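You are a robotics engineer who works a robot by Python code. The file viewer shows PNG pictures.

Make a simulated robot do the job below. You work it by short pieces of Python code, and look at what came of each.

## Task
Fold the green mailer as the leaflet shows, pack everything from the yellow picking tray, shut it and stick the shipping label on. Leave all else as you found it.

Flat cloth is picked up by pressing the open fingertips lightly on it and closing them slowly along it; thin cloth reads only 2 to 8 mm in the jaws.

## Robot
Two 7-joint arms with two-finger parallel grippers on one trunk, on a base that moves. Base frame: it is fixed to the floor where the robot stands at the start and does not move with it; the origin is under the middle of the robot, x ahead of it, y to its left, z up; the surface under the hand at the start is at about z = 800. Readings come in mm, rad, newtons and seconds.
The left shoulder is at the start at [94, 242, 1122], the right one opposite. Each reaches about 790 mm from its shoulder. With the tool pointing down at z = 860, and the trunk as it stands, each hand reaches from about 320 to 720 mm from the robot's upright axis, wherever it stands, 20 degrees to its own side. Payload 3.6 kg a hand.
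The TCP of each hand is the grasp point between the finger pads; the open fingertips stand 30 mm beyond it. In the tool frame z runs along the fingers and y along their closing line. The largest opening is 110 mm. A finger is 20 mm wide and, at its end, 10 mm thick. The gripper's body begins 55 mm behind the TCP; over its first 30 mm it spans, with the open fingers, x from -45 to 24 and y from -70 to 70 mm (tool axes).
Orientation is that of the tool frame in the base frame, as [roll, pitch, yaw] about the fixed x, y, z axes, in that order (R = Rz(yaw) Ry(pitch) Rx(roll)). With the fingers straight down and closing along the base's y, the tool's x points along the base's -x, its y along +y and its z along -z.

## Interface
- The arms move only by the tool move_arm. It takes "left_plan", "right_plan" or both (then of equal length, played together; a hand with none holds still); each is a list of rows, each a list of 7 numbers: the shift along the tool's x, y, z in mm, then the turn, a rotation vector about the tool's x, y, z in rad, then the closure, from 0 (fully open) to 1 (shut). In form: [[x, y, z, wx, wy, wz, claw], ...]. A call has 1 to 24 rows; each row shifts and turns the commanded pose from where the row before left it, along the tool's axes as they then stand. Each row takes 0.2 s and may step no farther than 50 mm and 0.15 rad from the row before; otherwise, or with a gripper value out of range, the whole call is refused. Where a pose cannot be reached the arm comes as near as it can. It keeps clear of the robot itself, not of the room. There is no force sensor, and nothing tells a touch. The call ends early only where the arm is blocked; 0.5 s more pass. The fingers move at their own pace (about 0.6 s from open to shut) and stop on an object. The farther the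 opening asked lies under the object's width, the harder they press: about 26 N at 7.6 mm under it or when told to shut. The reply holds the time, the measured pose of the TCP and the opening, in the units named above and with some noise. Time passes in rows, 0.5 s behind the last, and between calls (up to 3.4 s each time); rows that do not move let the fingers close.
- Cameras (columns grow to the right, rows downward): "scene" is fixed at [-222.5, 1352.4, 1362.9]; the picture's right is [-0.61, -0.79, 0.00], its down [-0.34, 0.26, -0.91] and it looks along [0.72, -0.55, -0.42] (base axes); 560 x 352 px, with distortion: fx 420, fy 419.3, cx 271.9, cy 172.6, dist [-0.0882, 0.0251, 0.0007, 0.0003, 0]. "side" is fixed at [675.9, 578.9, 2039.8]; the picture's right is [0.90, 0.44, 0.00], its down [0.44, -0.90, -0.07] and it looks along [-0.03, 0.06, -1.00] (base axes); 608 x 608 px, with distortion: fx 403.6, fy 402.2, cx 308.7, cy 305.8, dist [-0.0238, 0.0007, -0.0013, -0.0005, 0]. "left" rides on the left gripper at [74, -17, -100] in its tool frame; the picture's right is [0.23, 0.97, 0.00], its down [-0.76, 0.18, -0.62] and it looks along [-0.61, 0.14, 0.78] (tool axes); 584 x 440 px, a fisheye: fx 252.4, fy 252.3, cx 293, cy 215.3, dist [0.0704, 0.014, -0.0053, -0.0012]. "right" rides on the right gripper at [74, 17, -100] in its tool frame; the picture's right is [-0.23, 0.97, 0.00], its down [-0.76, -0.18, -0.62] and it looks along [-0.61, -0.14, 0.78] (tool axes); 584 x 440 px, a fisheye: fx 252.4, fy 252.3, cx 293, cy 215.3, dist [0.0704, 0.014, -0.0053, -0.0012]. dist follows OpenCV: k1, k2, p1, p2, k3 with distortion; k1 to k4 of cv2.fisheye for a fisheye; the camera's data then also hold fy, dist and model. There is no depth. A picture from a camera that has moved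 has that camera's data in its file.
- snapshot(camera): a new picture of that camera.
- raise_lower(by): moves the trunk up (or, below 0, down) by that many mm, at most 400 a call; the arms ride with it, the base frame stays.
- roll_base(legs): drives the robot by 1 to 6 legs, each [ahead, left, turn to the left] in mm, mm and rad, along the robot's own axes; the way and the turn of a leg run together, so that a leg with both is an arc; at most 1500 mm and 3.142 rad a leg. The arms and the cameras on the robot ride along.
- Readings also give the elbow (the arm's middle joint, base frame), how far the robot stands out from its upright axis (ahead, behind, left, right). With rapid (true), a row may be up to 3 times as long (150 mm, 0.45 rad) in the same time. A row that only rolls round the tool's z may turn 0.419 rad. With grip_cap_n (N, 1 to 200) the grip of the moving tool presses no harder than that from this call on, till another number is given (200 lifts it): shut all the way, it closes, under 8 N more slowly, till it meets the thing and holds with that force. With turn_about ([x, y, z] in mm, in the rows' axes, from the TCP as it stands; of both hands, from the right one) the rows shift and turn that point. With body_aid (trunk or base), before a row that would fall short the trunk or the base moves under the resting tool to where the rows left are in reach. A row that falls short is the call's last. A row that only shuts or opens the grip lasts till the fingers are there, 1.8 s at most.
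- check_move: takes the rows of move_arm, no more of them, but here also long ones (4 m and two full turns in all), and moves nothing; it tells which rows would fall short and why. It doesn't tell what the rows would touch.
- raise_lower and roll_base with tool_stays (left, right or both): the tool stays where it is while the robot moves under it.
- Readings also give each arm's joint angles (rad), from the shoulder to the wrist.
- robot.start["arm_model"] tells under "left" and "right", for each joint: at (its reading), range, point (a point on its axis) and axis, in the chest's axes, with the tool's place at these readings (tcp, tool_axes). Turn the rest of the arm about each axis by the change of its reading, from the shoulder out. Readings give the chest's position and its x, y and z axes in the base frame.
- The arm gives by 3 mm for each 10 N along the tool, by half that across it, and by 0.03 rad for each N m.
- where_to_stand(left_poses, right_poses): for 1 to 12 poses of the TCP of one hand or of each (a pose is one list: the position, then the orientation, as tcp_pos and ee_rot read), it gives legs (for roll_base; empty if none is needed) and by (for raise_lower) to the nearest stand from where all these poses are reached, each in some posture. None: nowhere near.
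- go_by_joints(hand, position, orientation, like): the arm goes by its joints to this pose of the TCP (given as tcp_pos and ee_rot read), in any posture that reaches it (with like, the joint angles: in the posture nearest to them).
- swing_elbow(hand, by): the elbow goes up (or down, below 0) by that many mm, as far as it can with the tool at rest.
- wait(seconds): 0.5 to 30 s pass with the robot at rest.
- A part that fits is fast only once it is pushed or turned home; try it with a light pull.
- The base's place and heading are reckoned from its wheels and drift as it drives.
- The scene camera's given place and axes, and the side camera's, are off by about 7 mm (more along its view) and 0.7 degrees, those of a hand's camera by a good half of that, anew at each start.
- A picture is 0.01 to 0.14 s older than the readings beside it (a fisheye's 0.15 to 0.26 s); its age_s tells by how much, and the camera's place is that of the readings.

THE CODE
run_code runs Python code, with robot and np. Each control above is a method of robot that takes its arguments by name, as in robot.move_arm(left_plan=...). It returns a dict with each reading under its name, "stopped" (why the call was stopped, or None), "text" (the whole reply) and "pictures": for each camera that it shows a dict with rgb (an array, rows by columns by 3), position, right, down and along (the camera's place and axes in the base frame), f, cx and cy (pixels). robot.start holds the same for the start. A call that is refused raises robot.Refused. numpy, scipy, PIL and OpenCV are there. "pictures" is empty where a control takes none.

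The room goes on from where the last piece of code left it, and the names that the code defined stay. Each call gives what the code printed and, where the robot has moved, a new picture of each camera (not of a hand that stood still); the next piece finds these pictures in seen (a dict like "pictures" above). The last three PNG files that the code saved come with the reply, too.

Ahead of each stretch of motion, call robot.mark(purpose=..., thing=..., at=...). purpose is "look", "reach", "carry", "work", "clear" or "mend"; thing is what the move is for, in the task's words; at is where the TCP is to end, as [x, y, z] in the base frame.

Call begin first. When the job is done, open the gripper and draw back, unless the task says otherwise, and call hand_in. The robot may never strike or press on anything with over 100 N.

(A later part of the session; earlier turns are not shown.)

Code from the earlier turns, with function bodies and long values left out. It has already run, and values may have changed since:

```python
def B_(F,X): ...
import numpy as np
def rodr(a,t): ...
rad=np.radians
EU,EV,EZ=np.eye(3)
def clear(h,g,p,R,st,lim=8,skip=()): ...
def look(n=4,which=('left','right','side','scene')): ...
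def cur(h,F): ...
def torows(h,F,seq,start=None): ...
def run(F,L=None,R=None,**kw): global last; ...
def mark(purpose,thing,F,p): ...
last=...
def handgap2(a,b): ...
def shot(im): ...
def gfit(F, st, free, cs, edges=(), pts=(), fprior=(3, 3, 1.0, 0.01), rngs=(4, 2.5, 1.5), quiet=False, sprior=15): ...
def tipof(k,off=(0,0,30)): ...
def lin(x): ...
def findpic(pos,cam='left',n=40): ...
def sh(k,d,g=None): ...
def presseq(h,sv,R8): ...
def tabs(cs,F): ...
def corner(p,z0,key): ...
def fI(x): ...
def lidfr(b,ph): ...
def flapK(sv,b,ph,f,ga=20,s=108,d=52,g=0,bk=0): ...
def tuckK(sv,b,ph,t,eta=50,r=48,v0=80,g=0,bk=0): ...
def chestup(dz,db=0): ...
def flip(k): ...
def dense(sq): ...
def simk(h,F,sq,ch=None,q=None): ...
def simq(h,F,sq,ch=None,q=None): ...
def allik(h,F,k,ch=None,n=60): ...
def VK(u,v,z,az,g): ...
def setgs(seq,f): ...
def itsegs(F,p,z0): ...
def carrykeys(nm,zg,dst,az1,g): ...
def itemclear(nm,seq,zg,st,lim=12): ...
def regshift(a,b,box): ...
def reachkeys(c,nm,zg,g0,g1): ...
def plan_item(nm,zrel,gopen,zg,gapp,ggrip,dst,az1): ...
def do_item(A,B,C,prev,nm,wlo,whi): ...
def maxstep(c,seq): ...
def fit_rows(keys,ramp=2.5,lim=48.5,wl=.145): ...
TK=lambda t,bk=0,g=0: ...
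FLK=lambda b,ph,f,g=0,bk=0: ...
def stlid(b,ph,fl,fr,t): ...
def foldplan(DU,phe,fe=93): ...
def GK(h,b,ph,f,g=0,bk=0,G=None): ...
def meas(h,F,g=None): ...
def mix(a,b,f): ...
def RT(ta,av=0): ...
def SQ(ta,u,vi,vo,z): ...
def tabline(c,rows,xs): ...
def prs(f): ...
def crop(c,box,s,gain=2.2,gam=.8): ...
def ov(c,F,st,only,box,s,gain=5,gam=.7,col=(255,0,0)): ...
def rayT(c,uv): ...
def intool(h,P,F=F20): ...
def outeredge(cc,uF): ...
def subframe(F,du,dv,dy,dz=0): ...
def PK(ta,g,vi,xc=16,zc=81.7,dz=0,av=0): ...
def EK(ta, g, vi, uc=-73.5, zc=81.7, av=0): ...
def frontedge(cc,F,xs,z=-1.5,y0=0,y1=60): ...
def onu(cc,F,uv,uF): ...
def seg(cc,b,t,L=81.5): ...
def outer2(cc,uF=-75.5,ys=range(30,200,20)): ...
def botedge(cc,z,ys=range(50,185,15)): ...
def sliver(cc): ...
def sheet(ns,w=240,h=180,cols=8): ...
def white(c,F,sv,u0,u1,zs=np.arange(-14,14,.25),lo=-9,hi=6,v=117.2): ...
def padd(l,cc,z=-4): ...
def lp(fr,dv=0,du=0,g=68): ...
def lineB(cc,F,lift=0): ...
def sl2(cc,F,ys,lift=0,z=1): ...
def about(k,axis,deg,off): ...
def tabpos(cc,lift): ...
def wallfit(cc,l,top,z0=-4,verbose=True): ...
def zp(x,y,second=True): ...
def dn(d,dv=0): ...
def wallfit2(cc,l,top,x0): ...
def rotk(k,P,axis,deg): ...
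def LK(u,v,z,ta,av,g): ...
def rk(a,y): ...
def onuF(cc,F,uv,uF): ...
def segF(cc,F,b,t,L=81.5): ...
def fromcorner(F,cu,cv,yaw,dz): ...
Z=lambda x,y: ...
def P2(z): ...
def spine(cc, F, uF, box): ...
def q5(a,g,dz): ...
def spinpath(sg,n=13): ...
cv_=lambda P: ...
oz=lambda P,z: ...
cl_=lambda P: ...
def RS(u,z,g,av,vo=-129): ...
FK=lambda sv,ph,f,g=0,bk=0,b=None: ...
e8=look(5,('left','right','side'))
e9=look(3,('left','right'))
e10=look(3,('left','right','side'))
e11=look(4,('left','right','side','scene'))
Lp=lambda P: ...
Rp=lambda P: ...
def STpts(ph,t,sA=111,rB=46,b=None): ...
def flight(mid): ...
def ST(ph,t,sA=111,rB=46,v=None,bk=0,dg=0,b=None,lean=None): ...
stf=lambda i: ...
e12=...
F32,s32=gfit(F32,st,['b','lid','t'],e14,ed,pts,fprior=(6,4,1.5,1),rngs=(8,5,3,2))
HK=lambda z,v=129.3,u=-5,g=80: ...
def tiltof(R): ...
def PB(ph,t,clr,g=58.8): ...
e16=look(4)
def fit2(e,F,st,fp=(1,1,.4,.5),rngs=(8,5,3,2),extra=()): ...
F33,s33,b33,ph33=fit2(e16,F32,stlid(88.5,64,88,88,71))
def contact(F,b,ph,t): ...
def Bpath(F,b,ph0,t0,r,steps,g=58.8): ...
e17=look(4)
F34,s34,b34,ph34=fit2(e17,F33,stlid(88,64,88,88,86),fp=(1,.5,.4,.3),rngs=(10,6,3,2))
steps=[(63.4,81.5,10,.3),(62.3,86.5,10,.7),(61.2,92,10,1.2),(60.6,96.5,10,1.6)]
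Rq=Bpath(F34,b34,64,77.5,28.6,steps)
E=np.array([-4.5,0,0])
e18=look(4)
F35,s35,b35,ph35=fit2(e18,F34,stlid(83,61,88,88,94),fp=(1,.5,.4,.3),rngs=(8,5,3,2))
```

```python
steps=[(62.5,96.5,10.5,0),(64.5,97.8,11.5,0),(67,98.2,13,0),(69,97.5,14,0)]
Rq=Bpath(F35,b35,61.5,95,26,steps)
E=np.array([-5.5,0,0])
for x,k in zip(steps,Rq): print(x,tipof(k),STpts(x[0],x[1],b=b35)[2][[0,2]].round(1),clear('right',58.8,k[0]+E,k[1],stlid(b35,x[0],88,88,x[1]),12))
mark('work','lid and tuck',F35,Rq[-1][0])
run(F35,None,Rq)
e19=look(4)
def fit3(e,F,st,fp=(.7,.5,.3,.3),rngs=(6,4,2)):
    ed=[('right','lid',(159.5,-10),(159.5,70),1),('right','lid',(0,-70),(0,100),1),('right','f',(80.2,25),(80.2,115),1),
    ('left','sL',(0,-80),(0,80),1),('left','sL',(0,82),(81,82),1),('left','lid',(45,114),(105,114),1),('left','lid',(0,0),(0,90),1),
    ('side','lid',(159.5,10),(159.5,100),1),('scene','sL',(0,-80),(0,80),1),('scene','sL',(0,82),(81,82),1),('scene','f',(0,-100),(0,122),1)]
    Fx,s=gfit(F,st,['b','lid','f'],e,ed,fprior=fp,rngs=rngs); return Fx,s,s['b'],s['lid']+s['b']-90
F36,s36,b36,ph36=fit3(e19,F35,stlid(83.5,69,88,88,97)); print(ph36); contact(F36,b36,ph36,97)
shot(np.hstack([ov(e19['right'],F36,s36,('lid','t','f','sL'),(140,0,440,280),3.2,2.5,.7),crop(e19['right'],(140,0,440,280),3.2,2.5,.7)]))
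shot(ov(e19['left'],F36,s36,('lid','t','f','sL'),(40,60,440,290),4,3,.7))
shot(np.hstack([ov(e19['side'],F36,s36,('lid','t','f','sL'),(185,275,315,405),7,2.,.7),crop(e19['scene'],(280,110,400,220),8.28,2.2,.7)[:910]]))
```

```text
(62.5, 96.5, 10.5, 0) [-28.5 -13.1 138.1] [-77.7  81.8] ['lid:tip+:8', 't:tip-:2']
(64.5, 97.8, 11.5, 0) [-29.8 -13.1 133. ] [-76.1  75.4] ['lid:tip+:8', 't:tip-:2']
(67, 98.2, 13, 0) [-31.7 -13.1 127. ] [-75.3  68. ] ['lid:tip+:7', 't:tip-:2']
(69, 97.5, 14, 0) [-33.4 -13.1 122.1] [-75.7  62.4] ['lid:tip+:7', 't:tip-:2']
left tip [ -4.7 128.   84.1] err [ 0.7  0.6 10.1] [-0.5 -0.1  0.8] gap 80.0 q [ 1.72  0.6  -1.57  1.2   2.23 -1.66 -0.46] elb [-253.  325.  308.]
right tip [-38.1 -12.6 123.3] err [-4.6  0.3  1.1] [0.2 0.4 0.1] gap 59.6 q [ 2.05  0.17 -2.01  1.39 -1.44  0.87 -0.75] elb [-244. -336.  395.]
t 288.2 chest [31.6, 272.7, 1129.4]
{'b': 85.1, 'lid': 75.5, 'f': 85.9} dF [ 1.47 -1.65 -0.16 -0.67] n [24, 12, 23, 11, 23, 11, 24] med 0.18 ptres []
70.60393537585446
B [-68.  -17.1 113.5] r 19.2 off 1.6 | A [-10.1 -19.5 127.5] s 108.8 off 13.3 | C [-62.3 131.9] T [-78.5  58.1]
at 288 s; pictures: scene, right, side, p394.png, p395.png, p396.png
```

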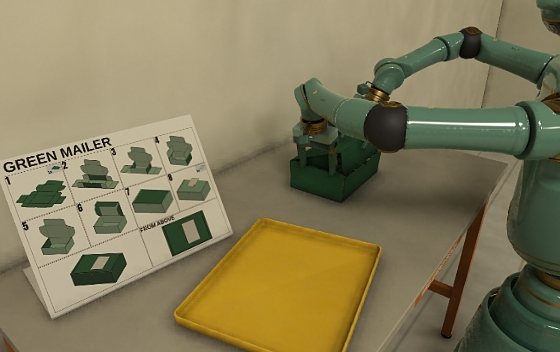

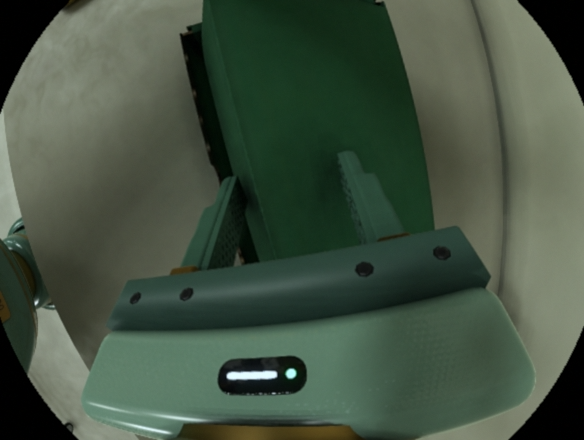

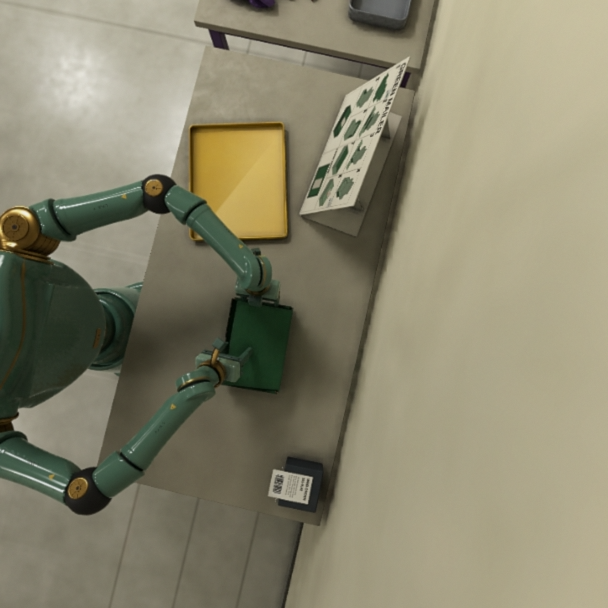

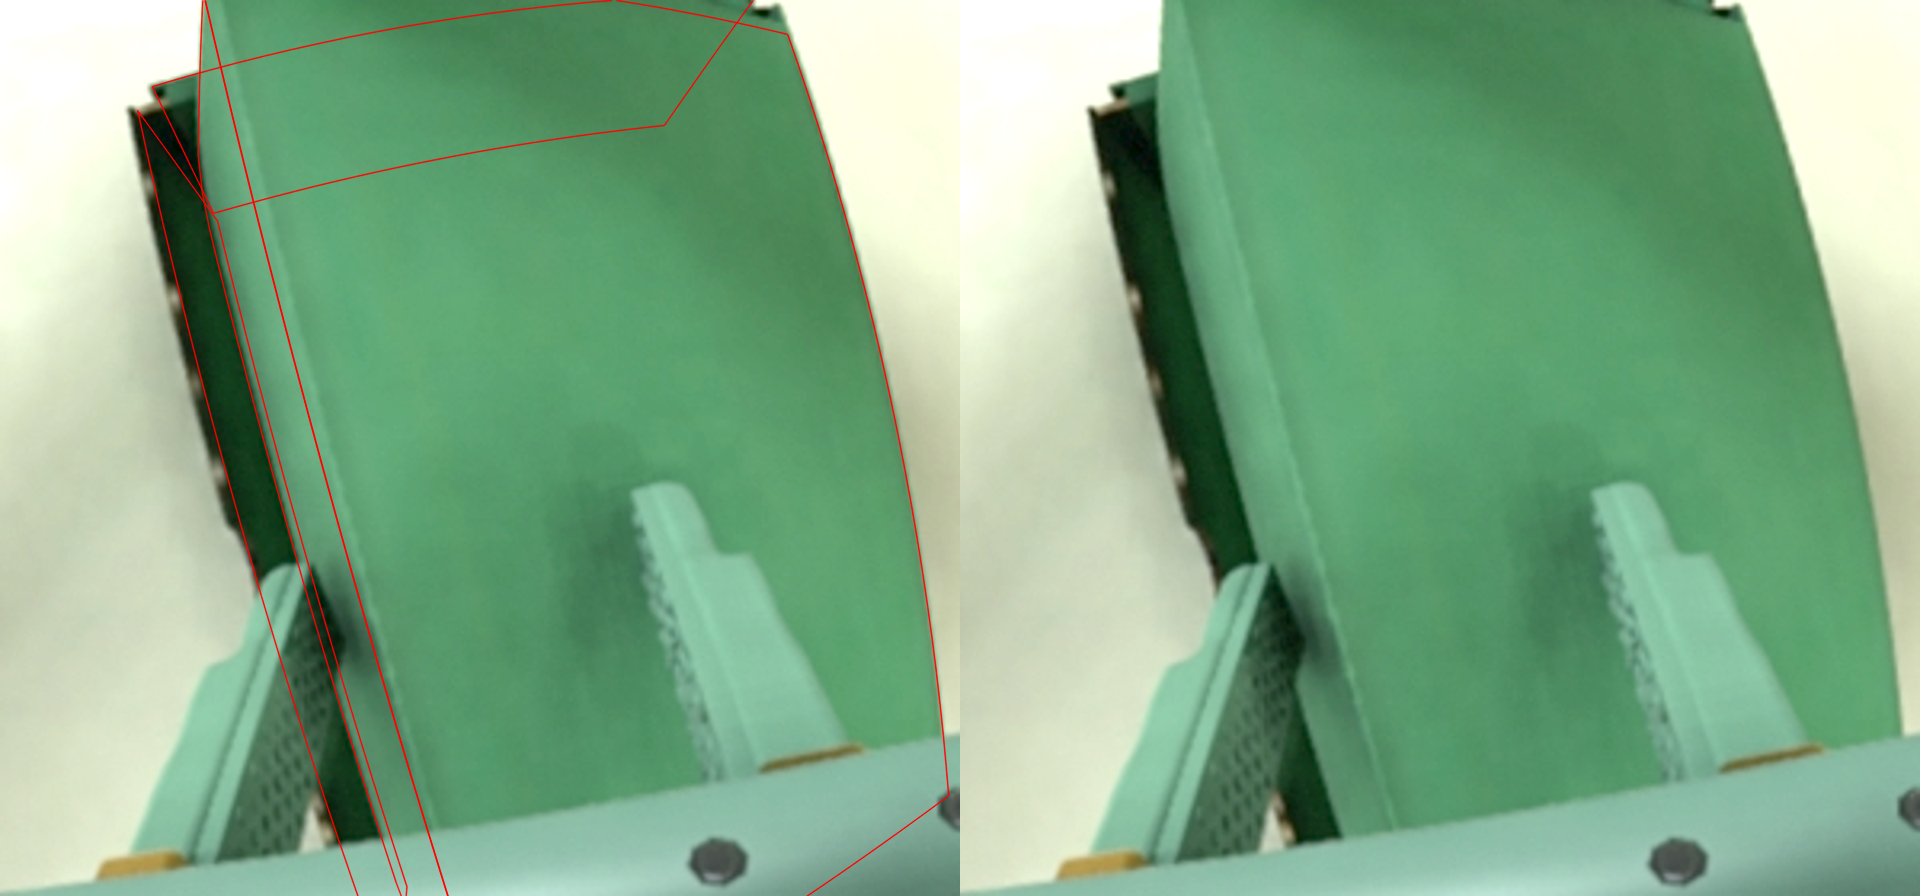

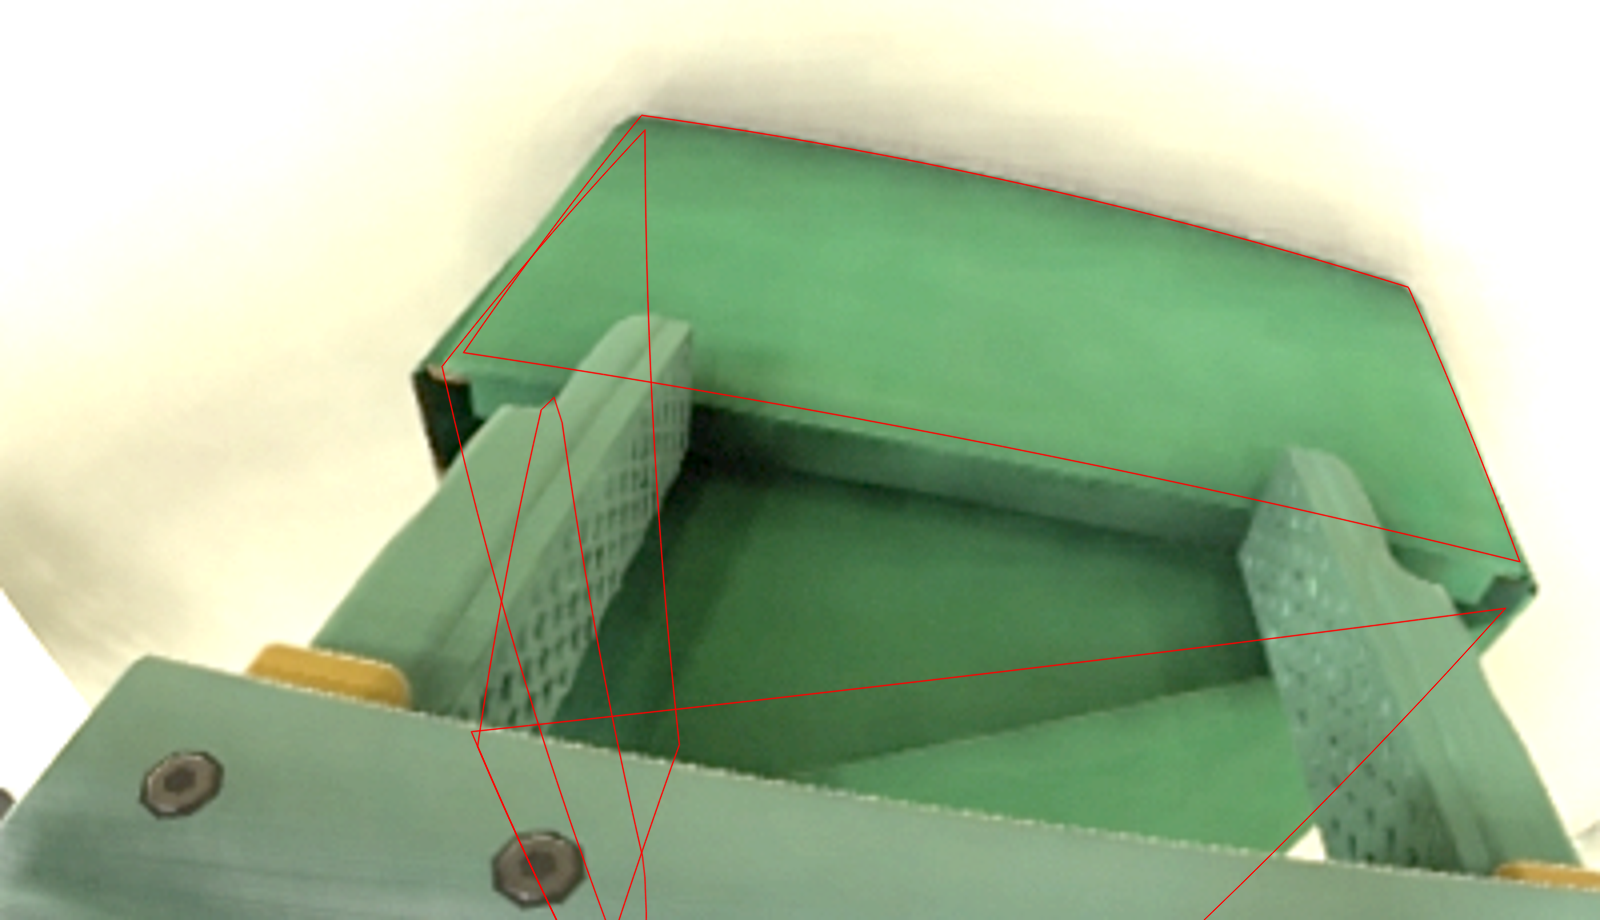

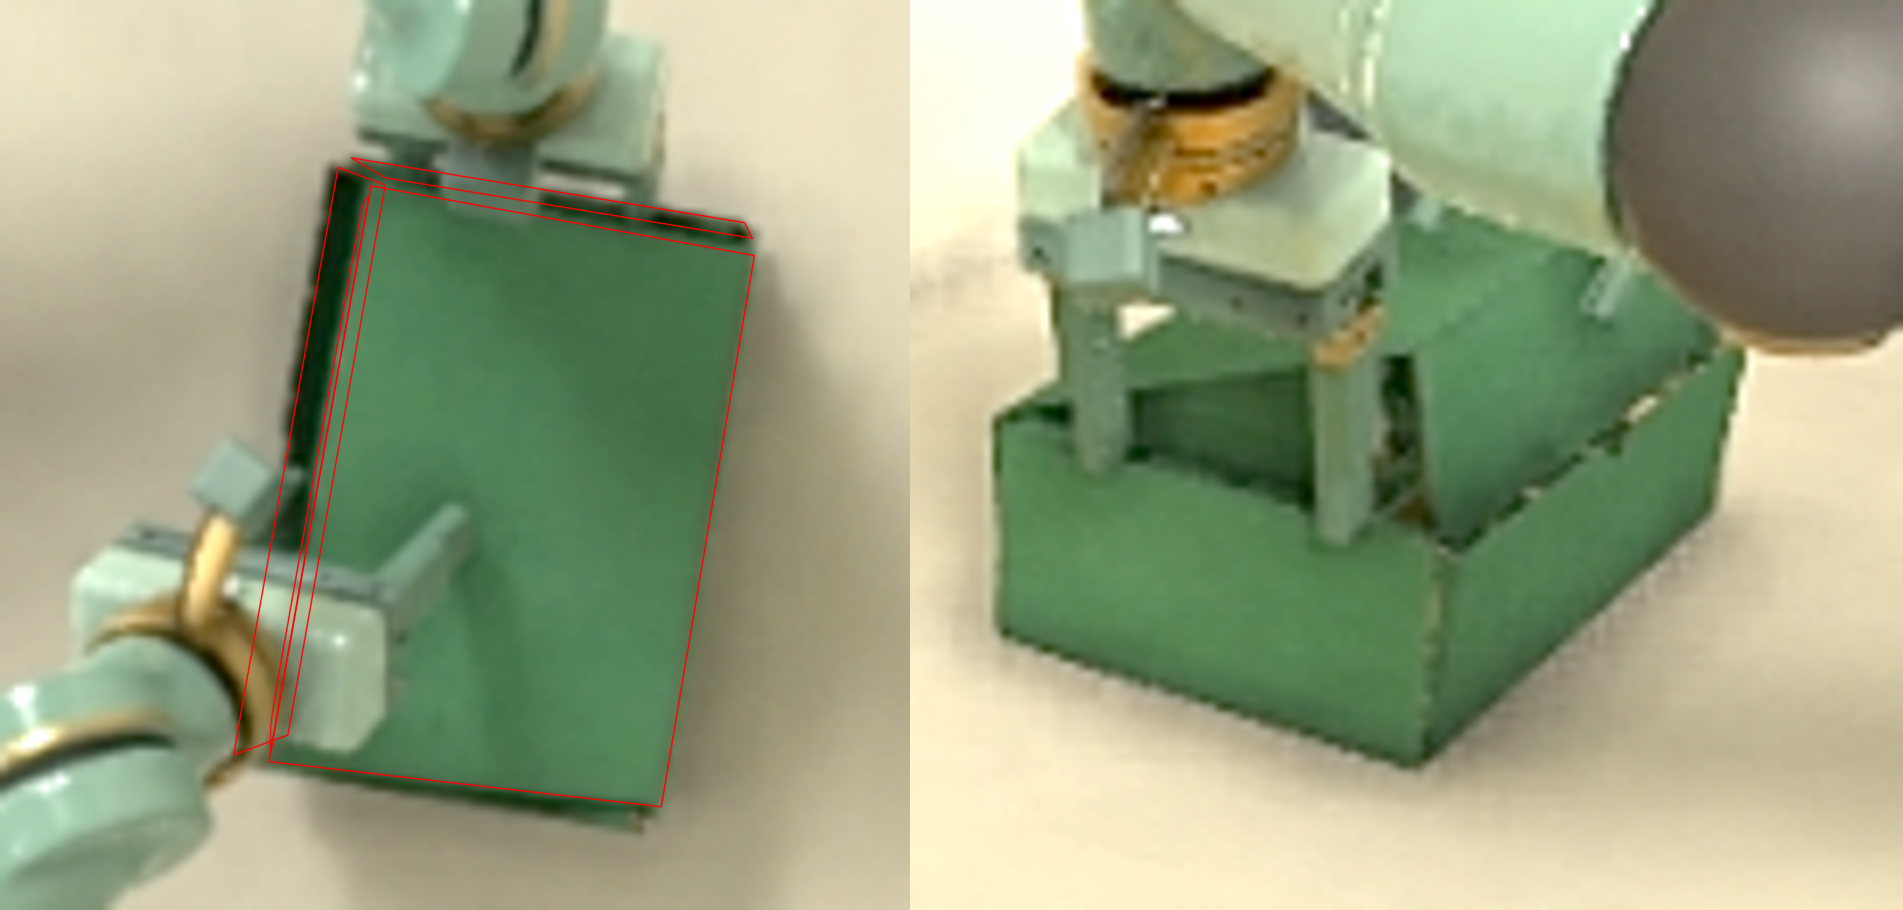

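```python
k0=cur('right',F36); g=58.8; OFFA=np.array([-9,g/2,30.]); A0=k0[0]+k0[1]@OFFA; print(A0.round(1))
def AK(u,z,tau,v=None,g=58.8):
    R=rodr(-EV,rad(tau-tiltof(k0[1])))@k0[1]; return (np.array([u,A0[1] if v is None else v,z])-R@np.array([-9,g/2,30.]),R,g)
pa=[(-7,116.5,9,70),(-10.5,109.5,3,73),(-13.8,103,-2,77),(-16,95.5,-6,81),(-17.3,88,-9,85),(-18,81,-11,89),(-18.3,76,-11.5,91)]
Rq=[AK(u,z,t) for u,z,t,p in pa]
for k,x in zip(Rq,pa): print(x,(k[0]+k[1]@[-9,-g/2,30]).round(1),clear('right',58.8,k[0]+[-3,0,1.5],k[1],{**stlid(84.5,x[3],88,88,90),'f':86},10))
print(maxstep(k0,Rq),simq('right',F36,[k0]+Rq)[0],min(handgap2(cur('left',F36),Rq[-1]).values()))
txt=robot.check_move(right_plan=torows('right',F36,Rq))['text']; print(txt)
if 'every row' in txt:
    mark('work','lid',F36,Rq[-1][0])
    run(F36,None,Rq)
    e20=look(4)
    st={**stlid(84.5,90.5,88,88,84),'f':86}
    m=meas('right',F36); print('A',(m[0]+m[1]@OFFA).round(1))
    shot(np.hstack([ov(e20['right'],F36,st,('lid','f','sL'),(140,0,500,280),2.7,2.5,.7),crop(e20['right'],(140,0,500,280),2.7,2.5,.7)]))
    shot(crop(e20['left'],(100,60,460,290),4.5,3,.7))
    shot(np.hstack([ov(e20['side'],F36,st,('lid','f','sL','sR'),(185,275,315,405),7,2.,.7),crop(e20['scene'],(280,110,400,220),8.28,2.2,.7)[:910]]))
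```

```text
[ -5.7 -20.8 126.1]
(-7, 116.5, 9, 70) [-65.  -18.5 107.3] ['lid:tip+:3', 't:tip-:-1']
(-10.5, 109.5, 3, 73) [-69.2 -18.5 106.4] ['lid:tip+:1', 't:tip-:2']
(-13.8, 103, -2, 77) [-72.5 -18.5 105.1] ['lid:tip+:1', 't:tip-:6']
(-16, 95.5, -6, 81) [-74.4 -18.5 101.6] ['lid:tip+:1', 't:tip-:7']
(-17.3, 88, -9, 85) [-75.3 -18.5  97.2] ['lid:tip+:1', 't:tip-:9']
(-18, 81, -11, 89) [-75.7 -18.5  92.2] ['lid:tip+:0']
(-18.3, 76, -11.5, 91) [-75.9 -18.5  87.7] ['lid:tip+:-1']
(np.float64(6.588202201970462), np.float64(0.10471975511965977)) 1:q2 0.57 | 2:q2 0.54 | 3:q2 0.51 | 4:q2 0.48 | 5:q2 0.44 | 6:q2 0.42 | 7:q2 0.41 87
every row is in reach
left tip [ -6.5 129.6  84.8] err [ 0.7  0.6 10.1] [-0.5 -0.1  0.8] gap 80.0 q [ 1.72  0.6  -1.57  1.19  2.23 -1.66 -0.47] elb [-255.  326.  309.]
right tip [-47.4 -12.5  91.2] err [-1.9 -0.9  5.7] [ 0.  -1.   0.1] gap 57.7 q [ 1.86 -0.   -1.95  0.84 -1.19  1.4  -1.27] elb [-239. -279.  340.]
t 289.9 chest [31.2, 272.7, 1129.7]
A [-19.5 -21.7  82.1]
at 290 s; pictures: scene, right, side, p397.png, p398.png, p399.png
```

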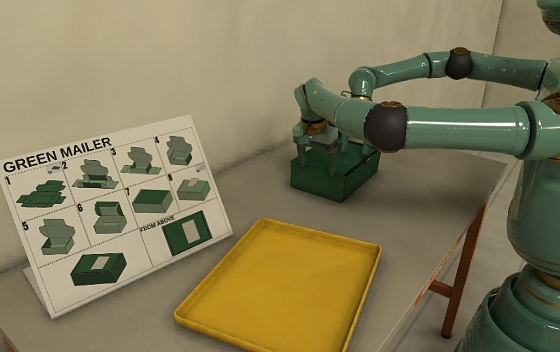

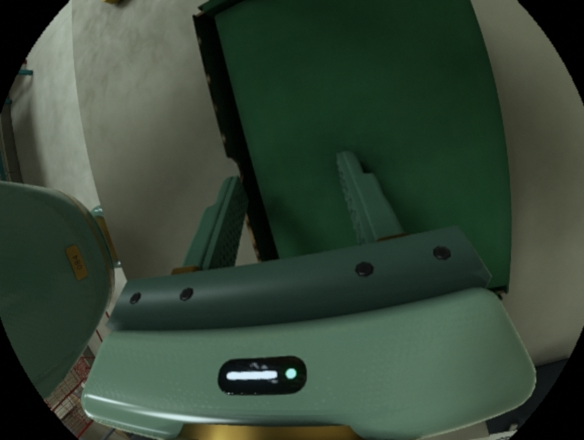

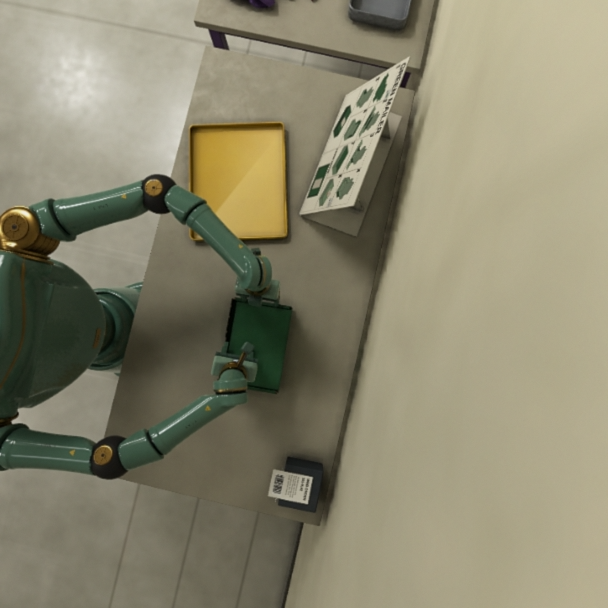

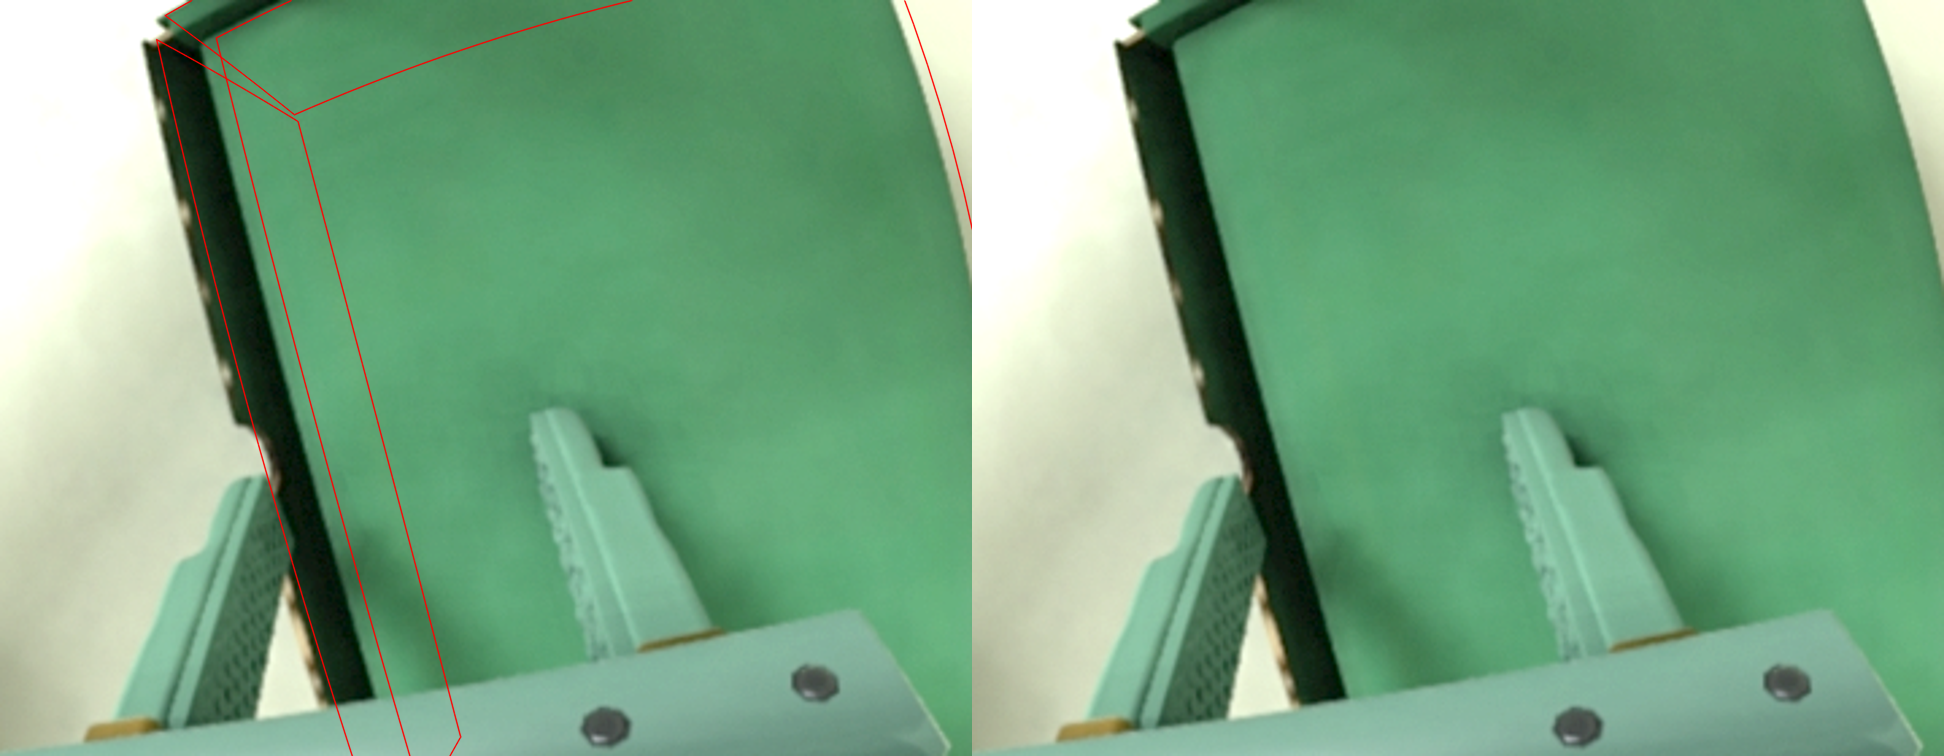

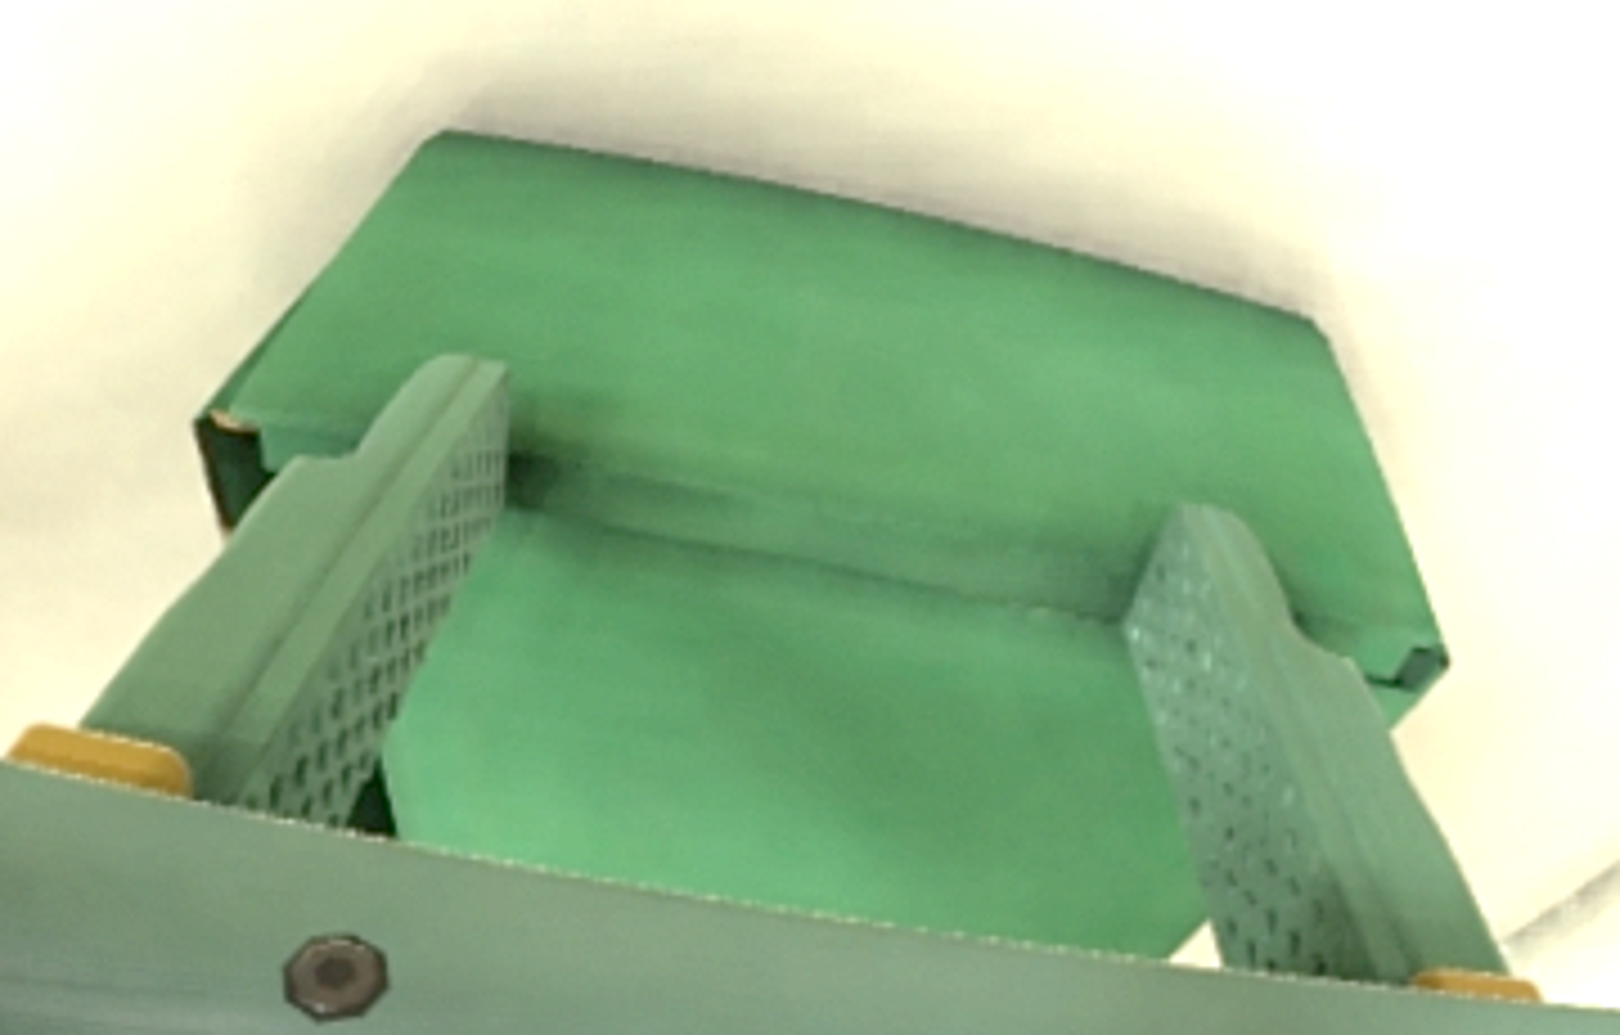

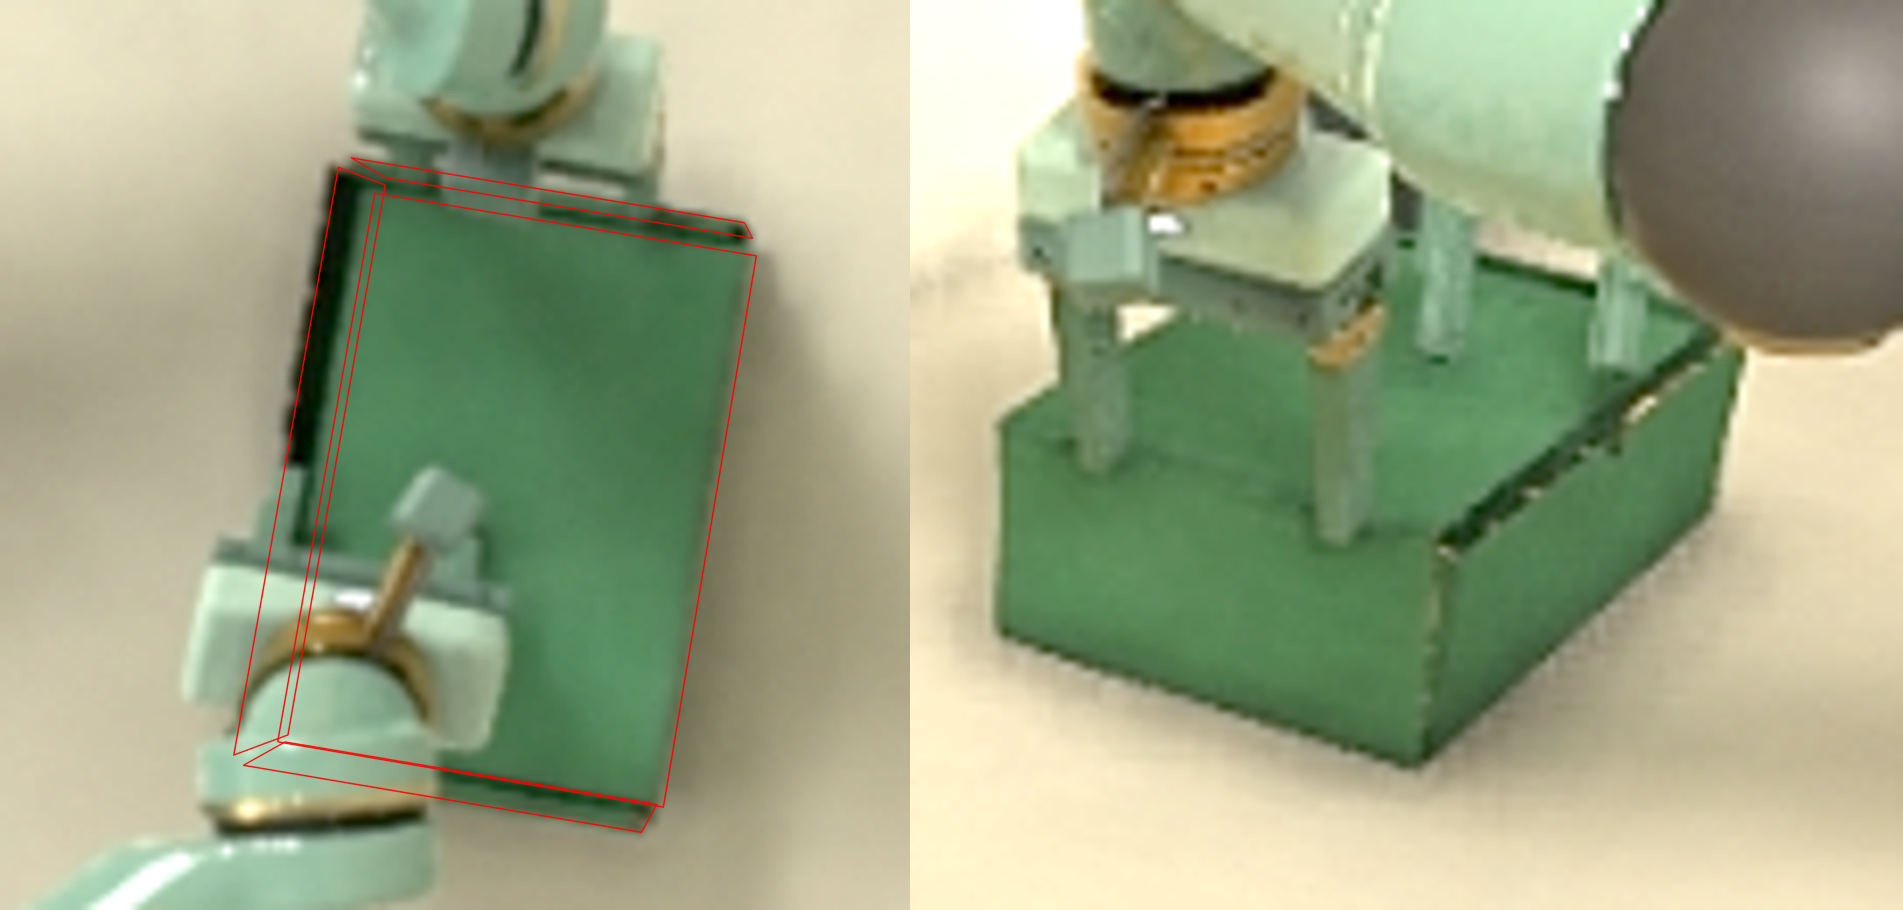

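```python
Rq=[AK(-21,74.5,-11.5),AK(-24.5,74,-11.5),AK(-27,74,-11.5)]
mark('work','lid',F36,Rq[-1][0])
run(F36,None,Rq)
e21=look(4)
m=meas('right',F36); print('A',(m[0]+m[1]@OFFA).round(1))
shot(np.hstack([crop(e20['right'],(140,0,540,320),2.4,2.5,.7),crop(e21['right'],(140,0,540,320),2.4,2.5,.7)]))
shot(np.vstack([crop(e20['left'],(100,120,460,260),4.5,3,.7),crop(e21['left'],(100,120,460,260),4.5,3,.7)]))
```

```text
left tip [ -6.6 129.7  84.8] err [ 0.6  0.7 10.1] [-0.6 -0.1  0.8] gap 80.0 q [ 1.72  0.6  -1.57  1.2   2.23 -1.66 -0.47] elb [-255.  326.  309.]
right tip [-52.  -11.5  91. ] err [ 1.9 -0.1  7.6] [ 0.1 -1.9  0.1] gap 58.6 q [ 1.87  0.03 -1.94  0.92 -1.2   1.35 -1.22] elb [-238. -291.  342.]
t 290.7 chest [31.4, 273.0, 1129.6]
A [-23.9 -20.8  82.4]
at 291 s; pictures: scene, right, side, p400.png, p401.png
```

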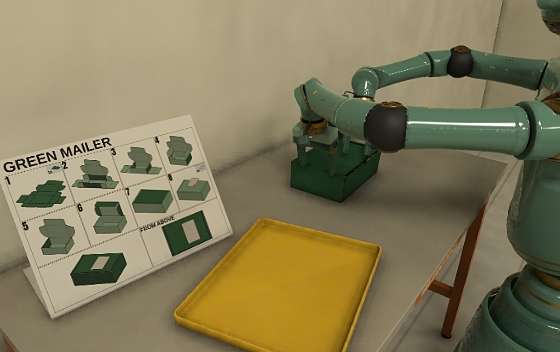

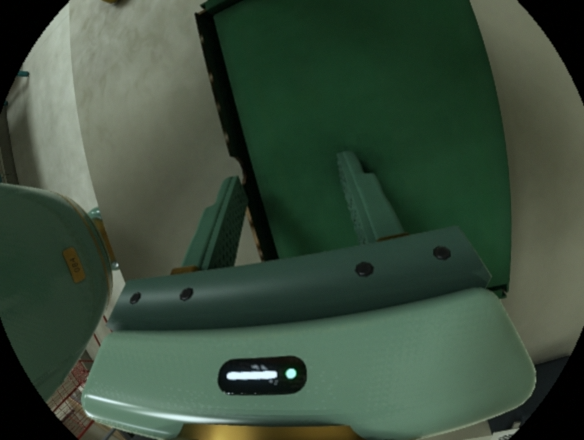

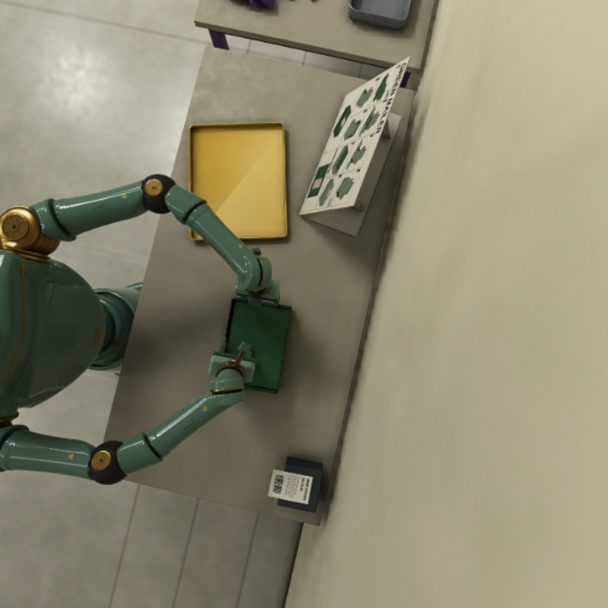

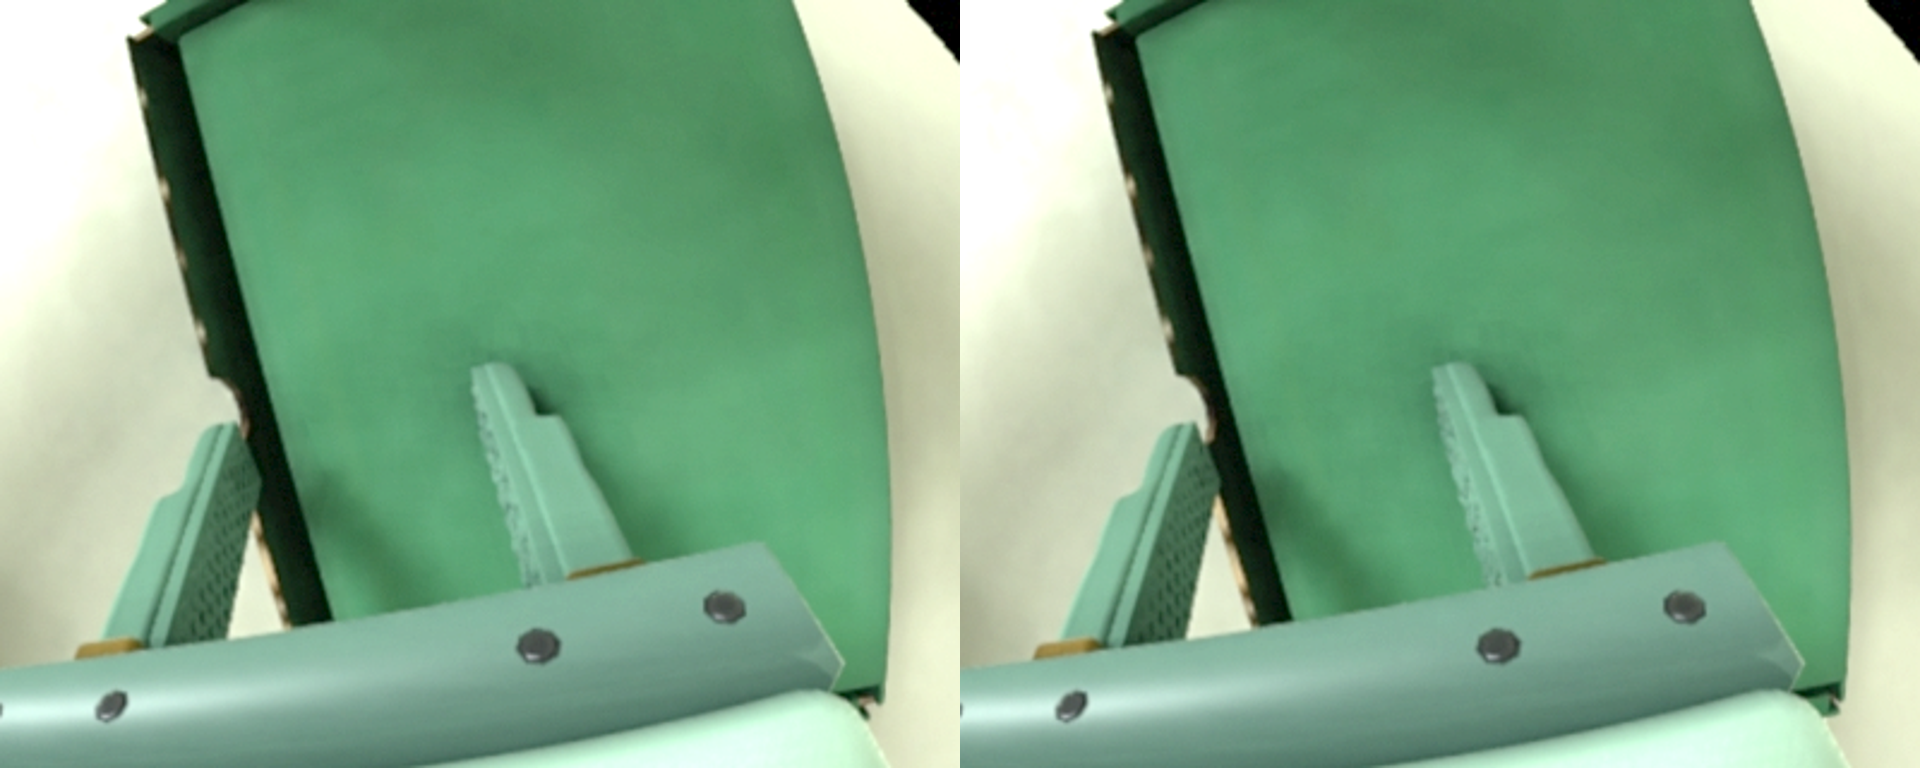

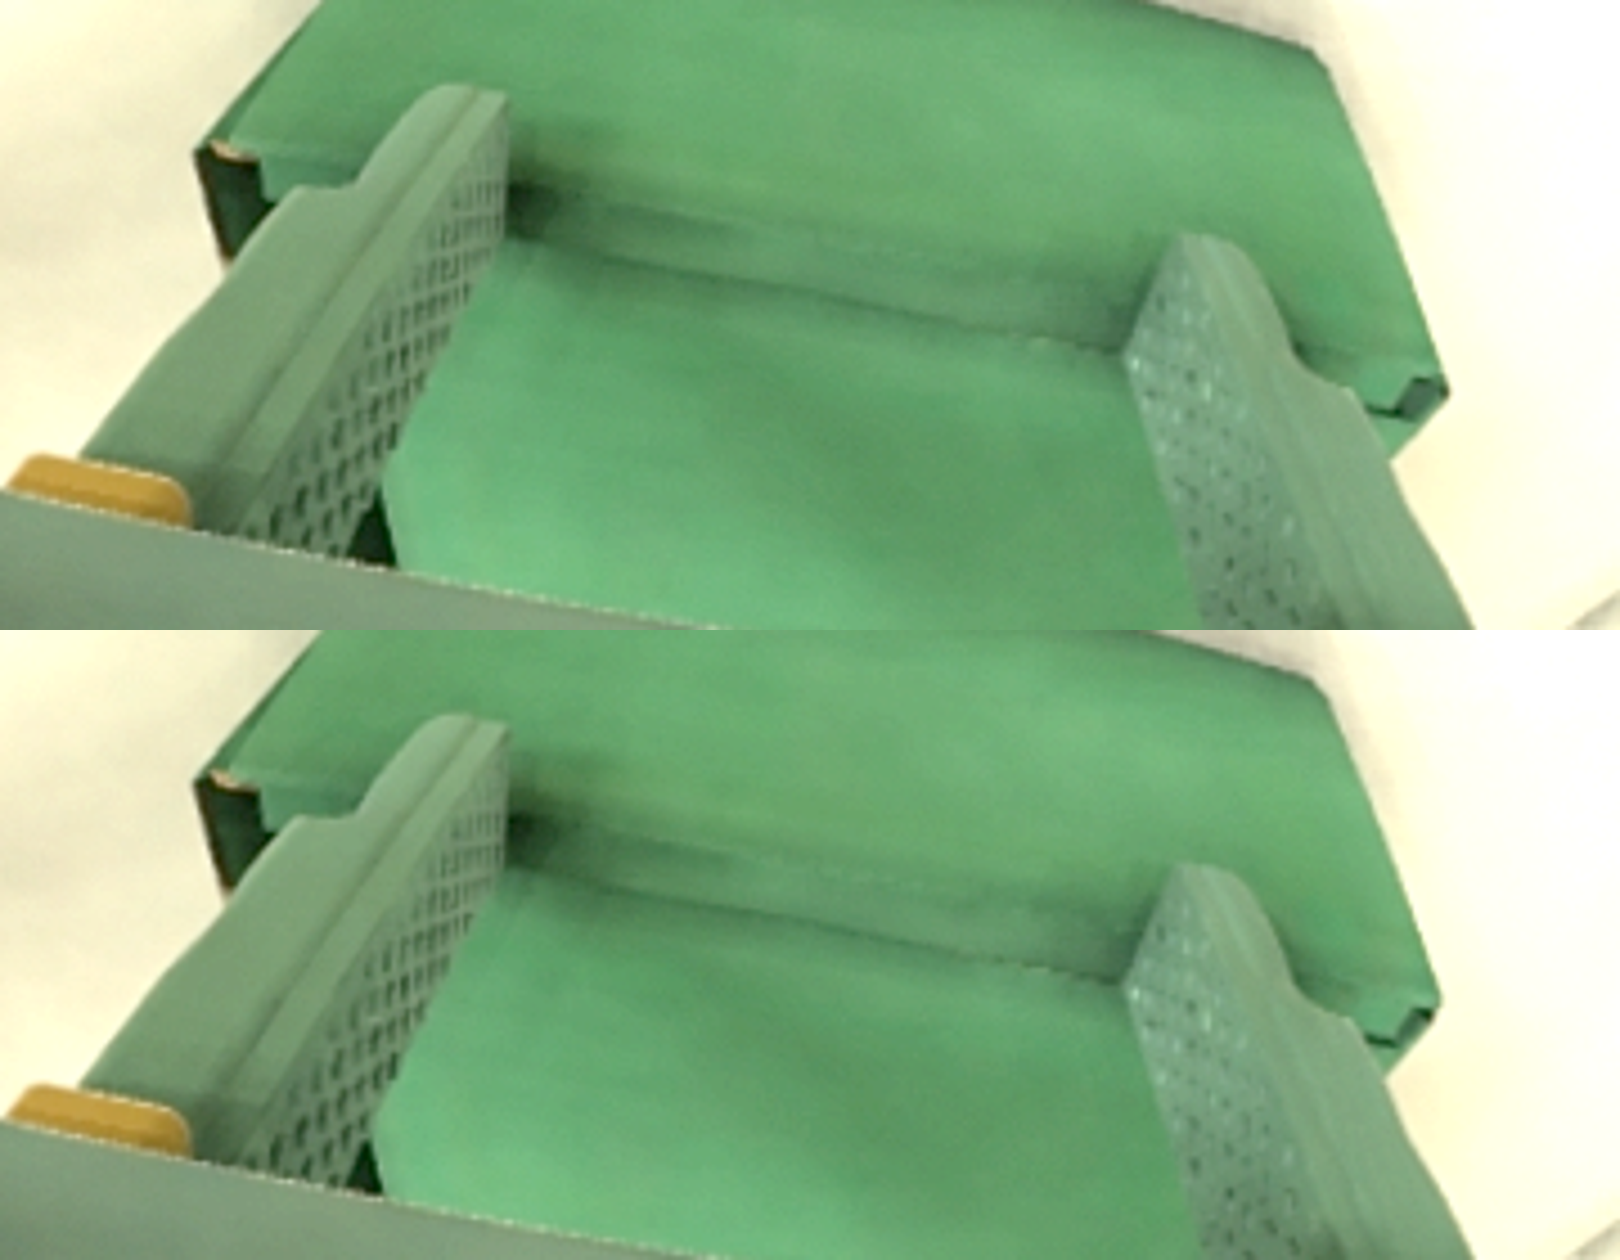

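```python
shot(np.hstack([crop(e8['right'],(55,95,175,195),7.5,1.6,.7),crop(e9['right'],(25,97,145,197),7.5,1.6,.7)]))
shot(np.hstack([crop(e10['right'],(125,150,235,235),8.5,1.8,.7),crop(e11['right'],(115,125,225,210),8.5,1.8,.7)]))
e22=look(12,('side',))
shot(np.hstack([crop(e22['side'],(260,448,335,523),12,1.1,.8),crop(e12['scene'],(308,98,368,158),15,1.5,.7)]))
```

```text
at 291 s; pictures: p402.png, p403.png, p404.png
```

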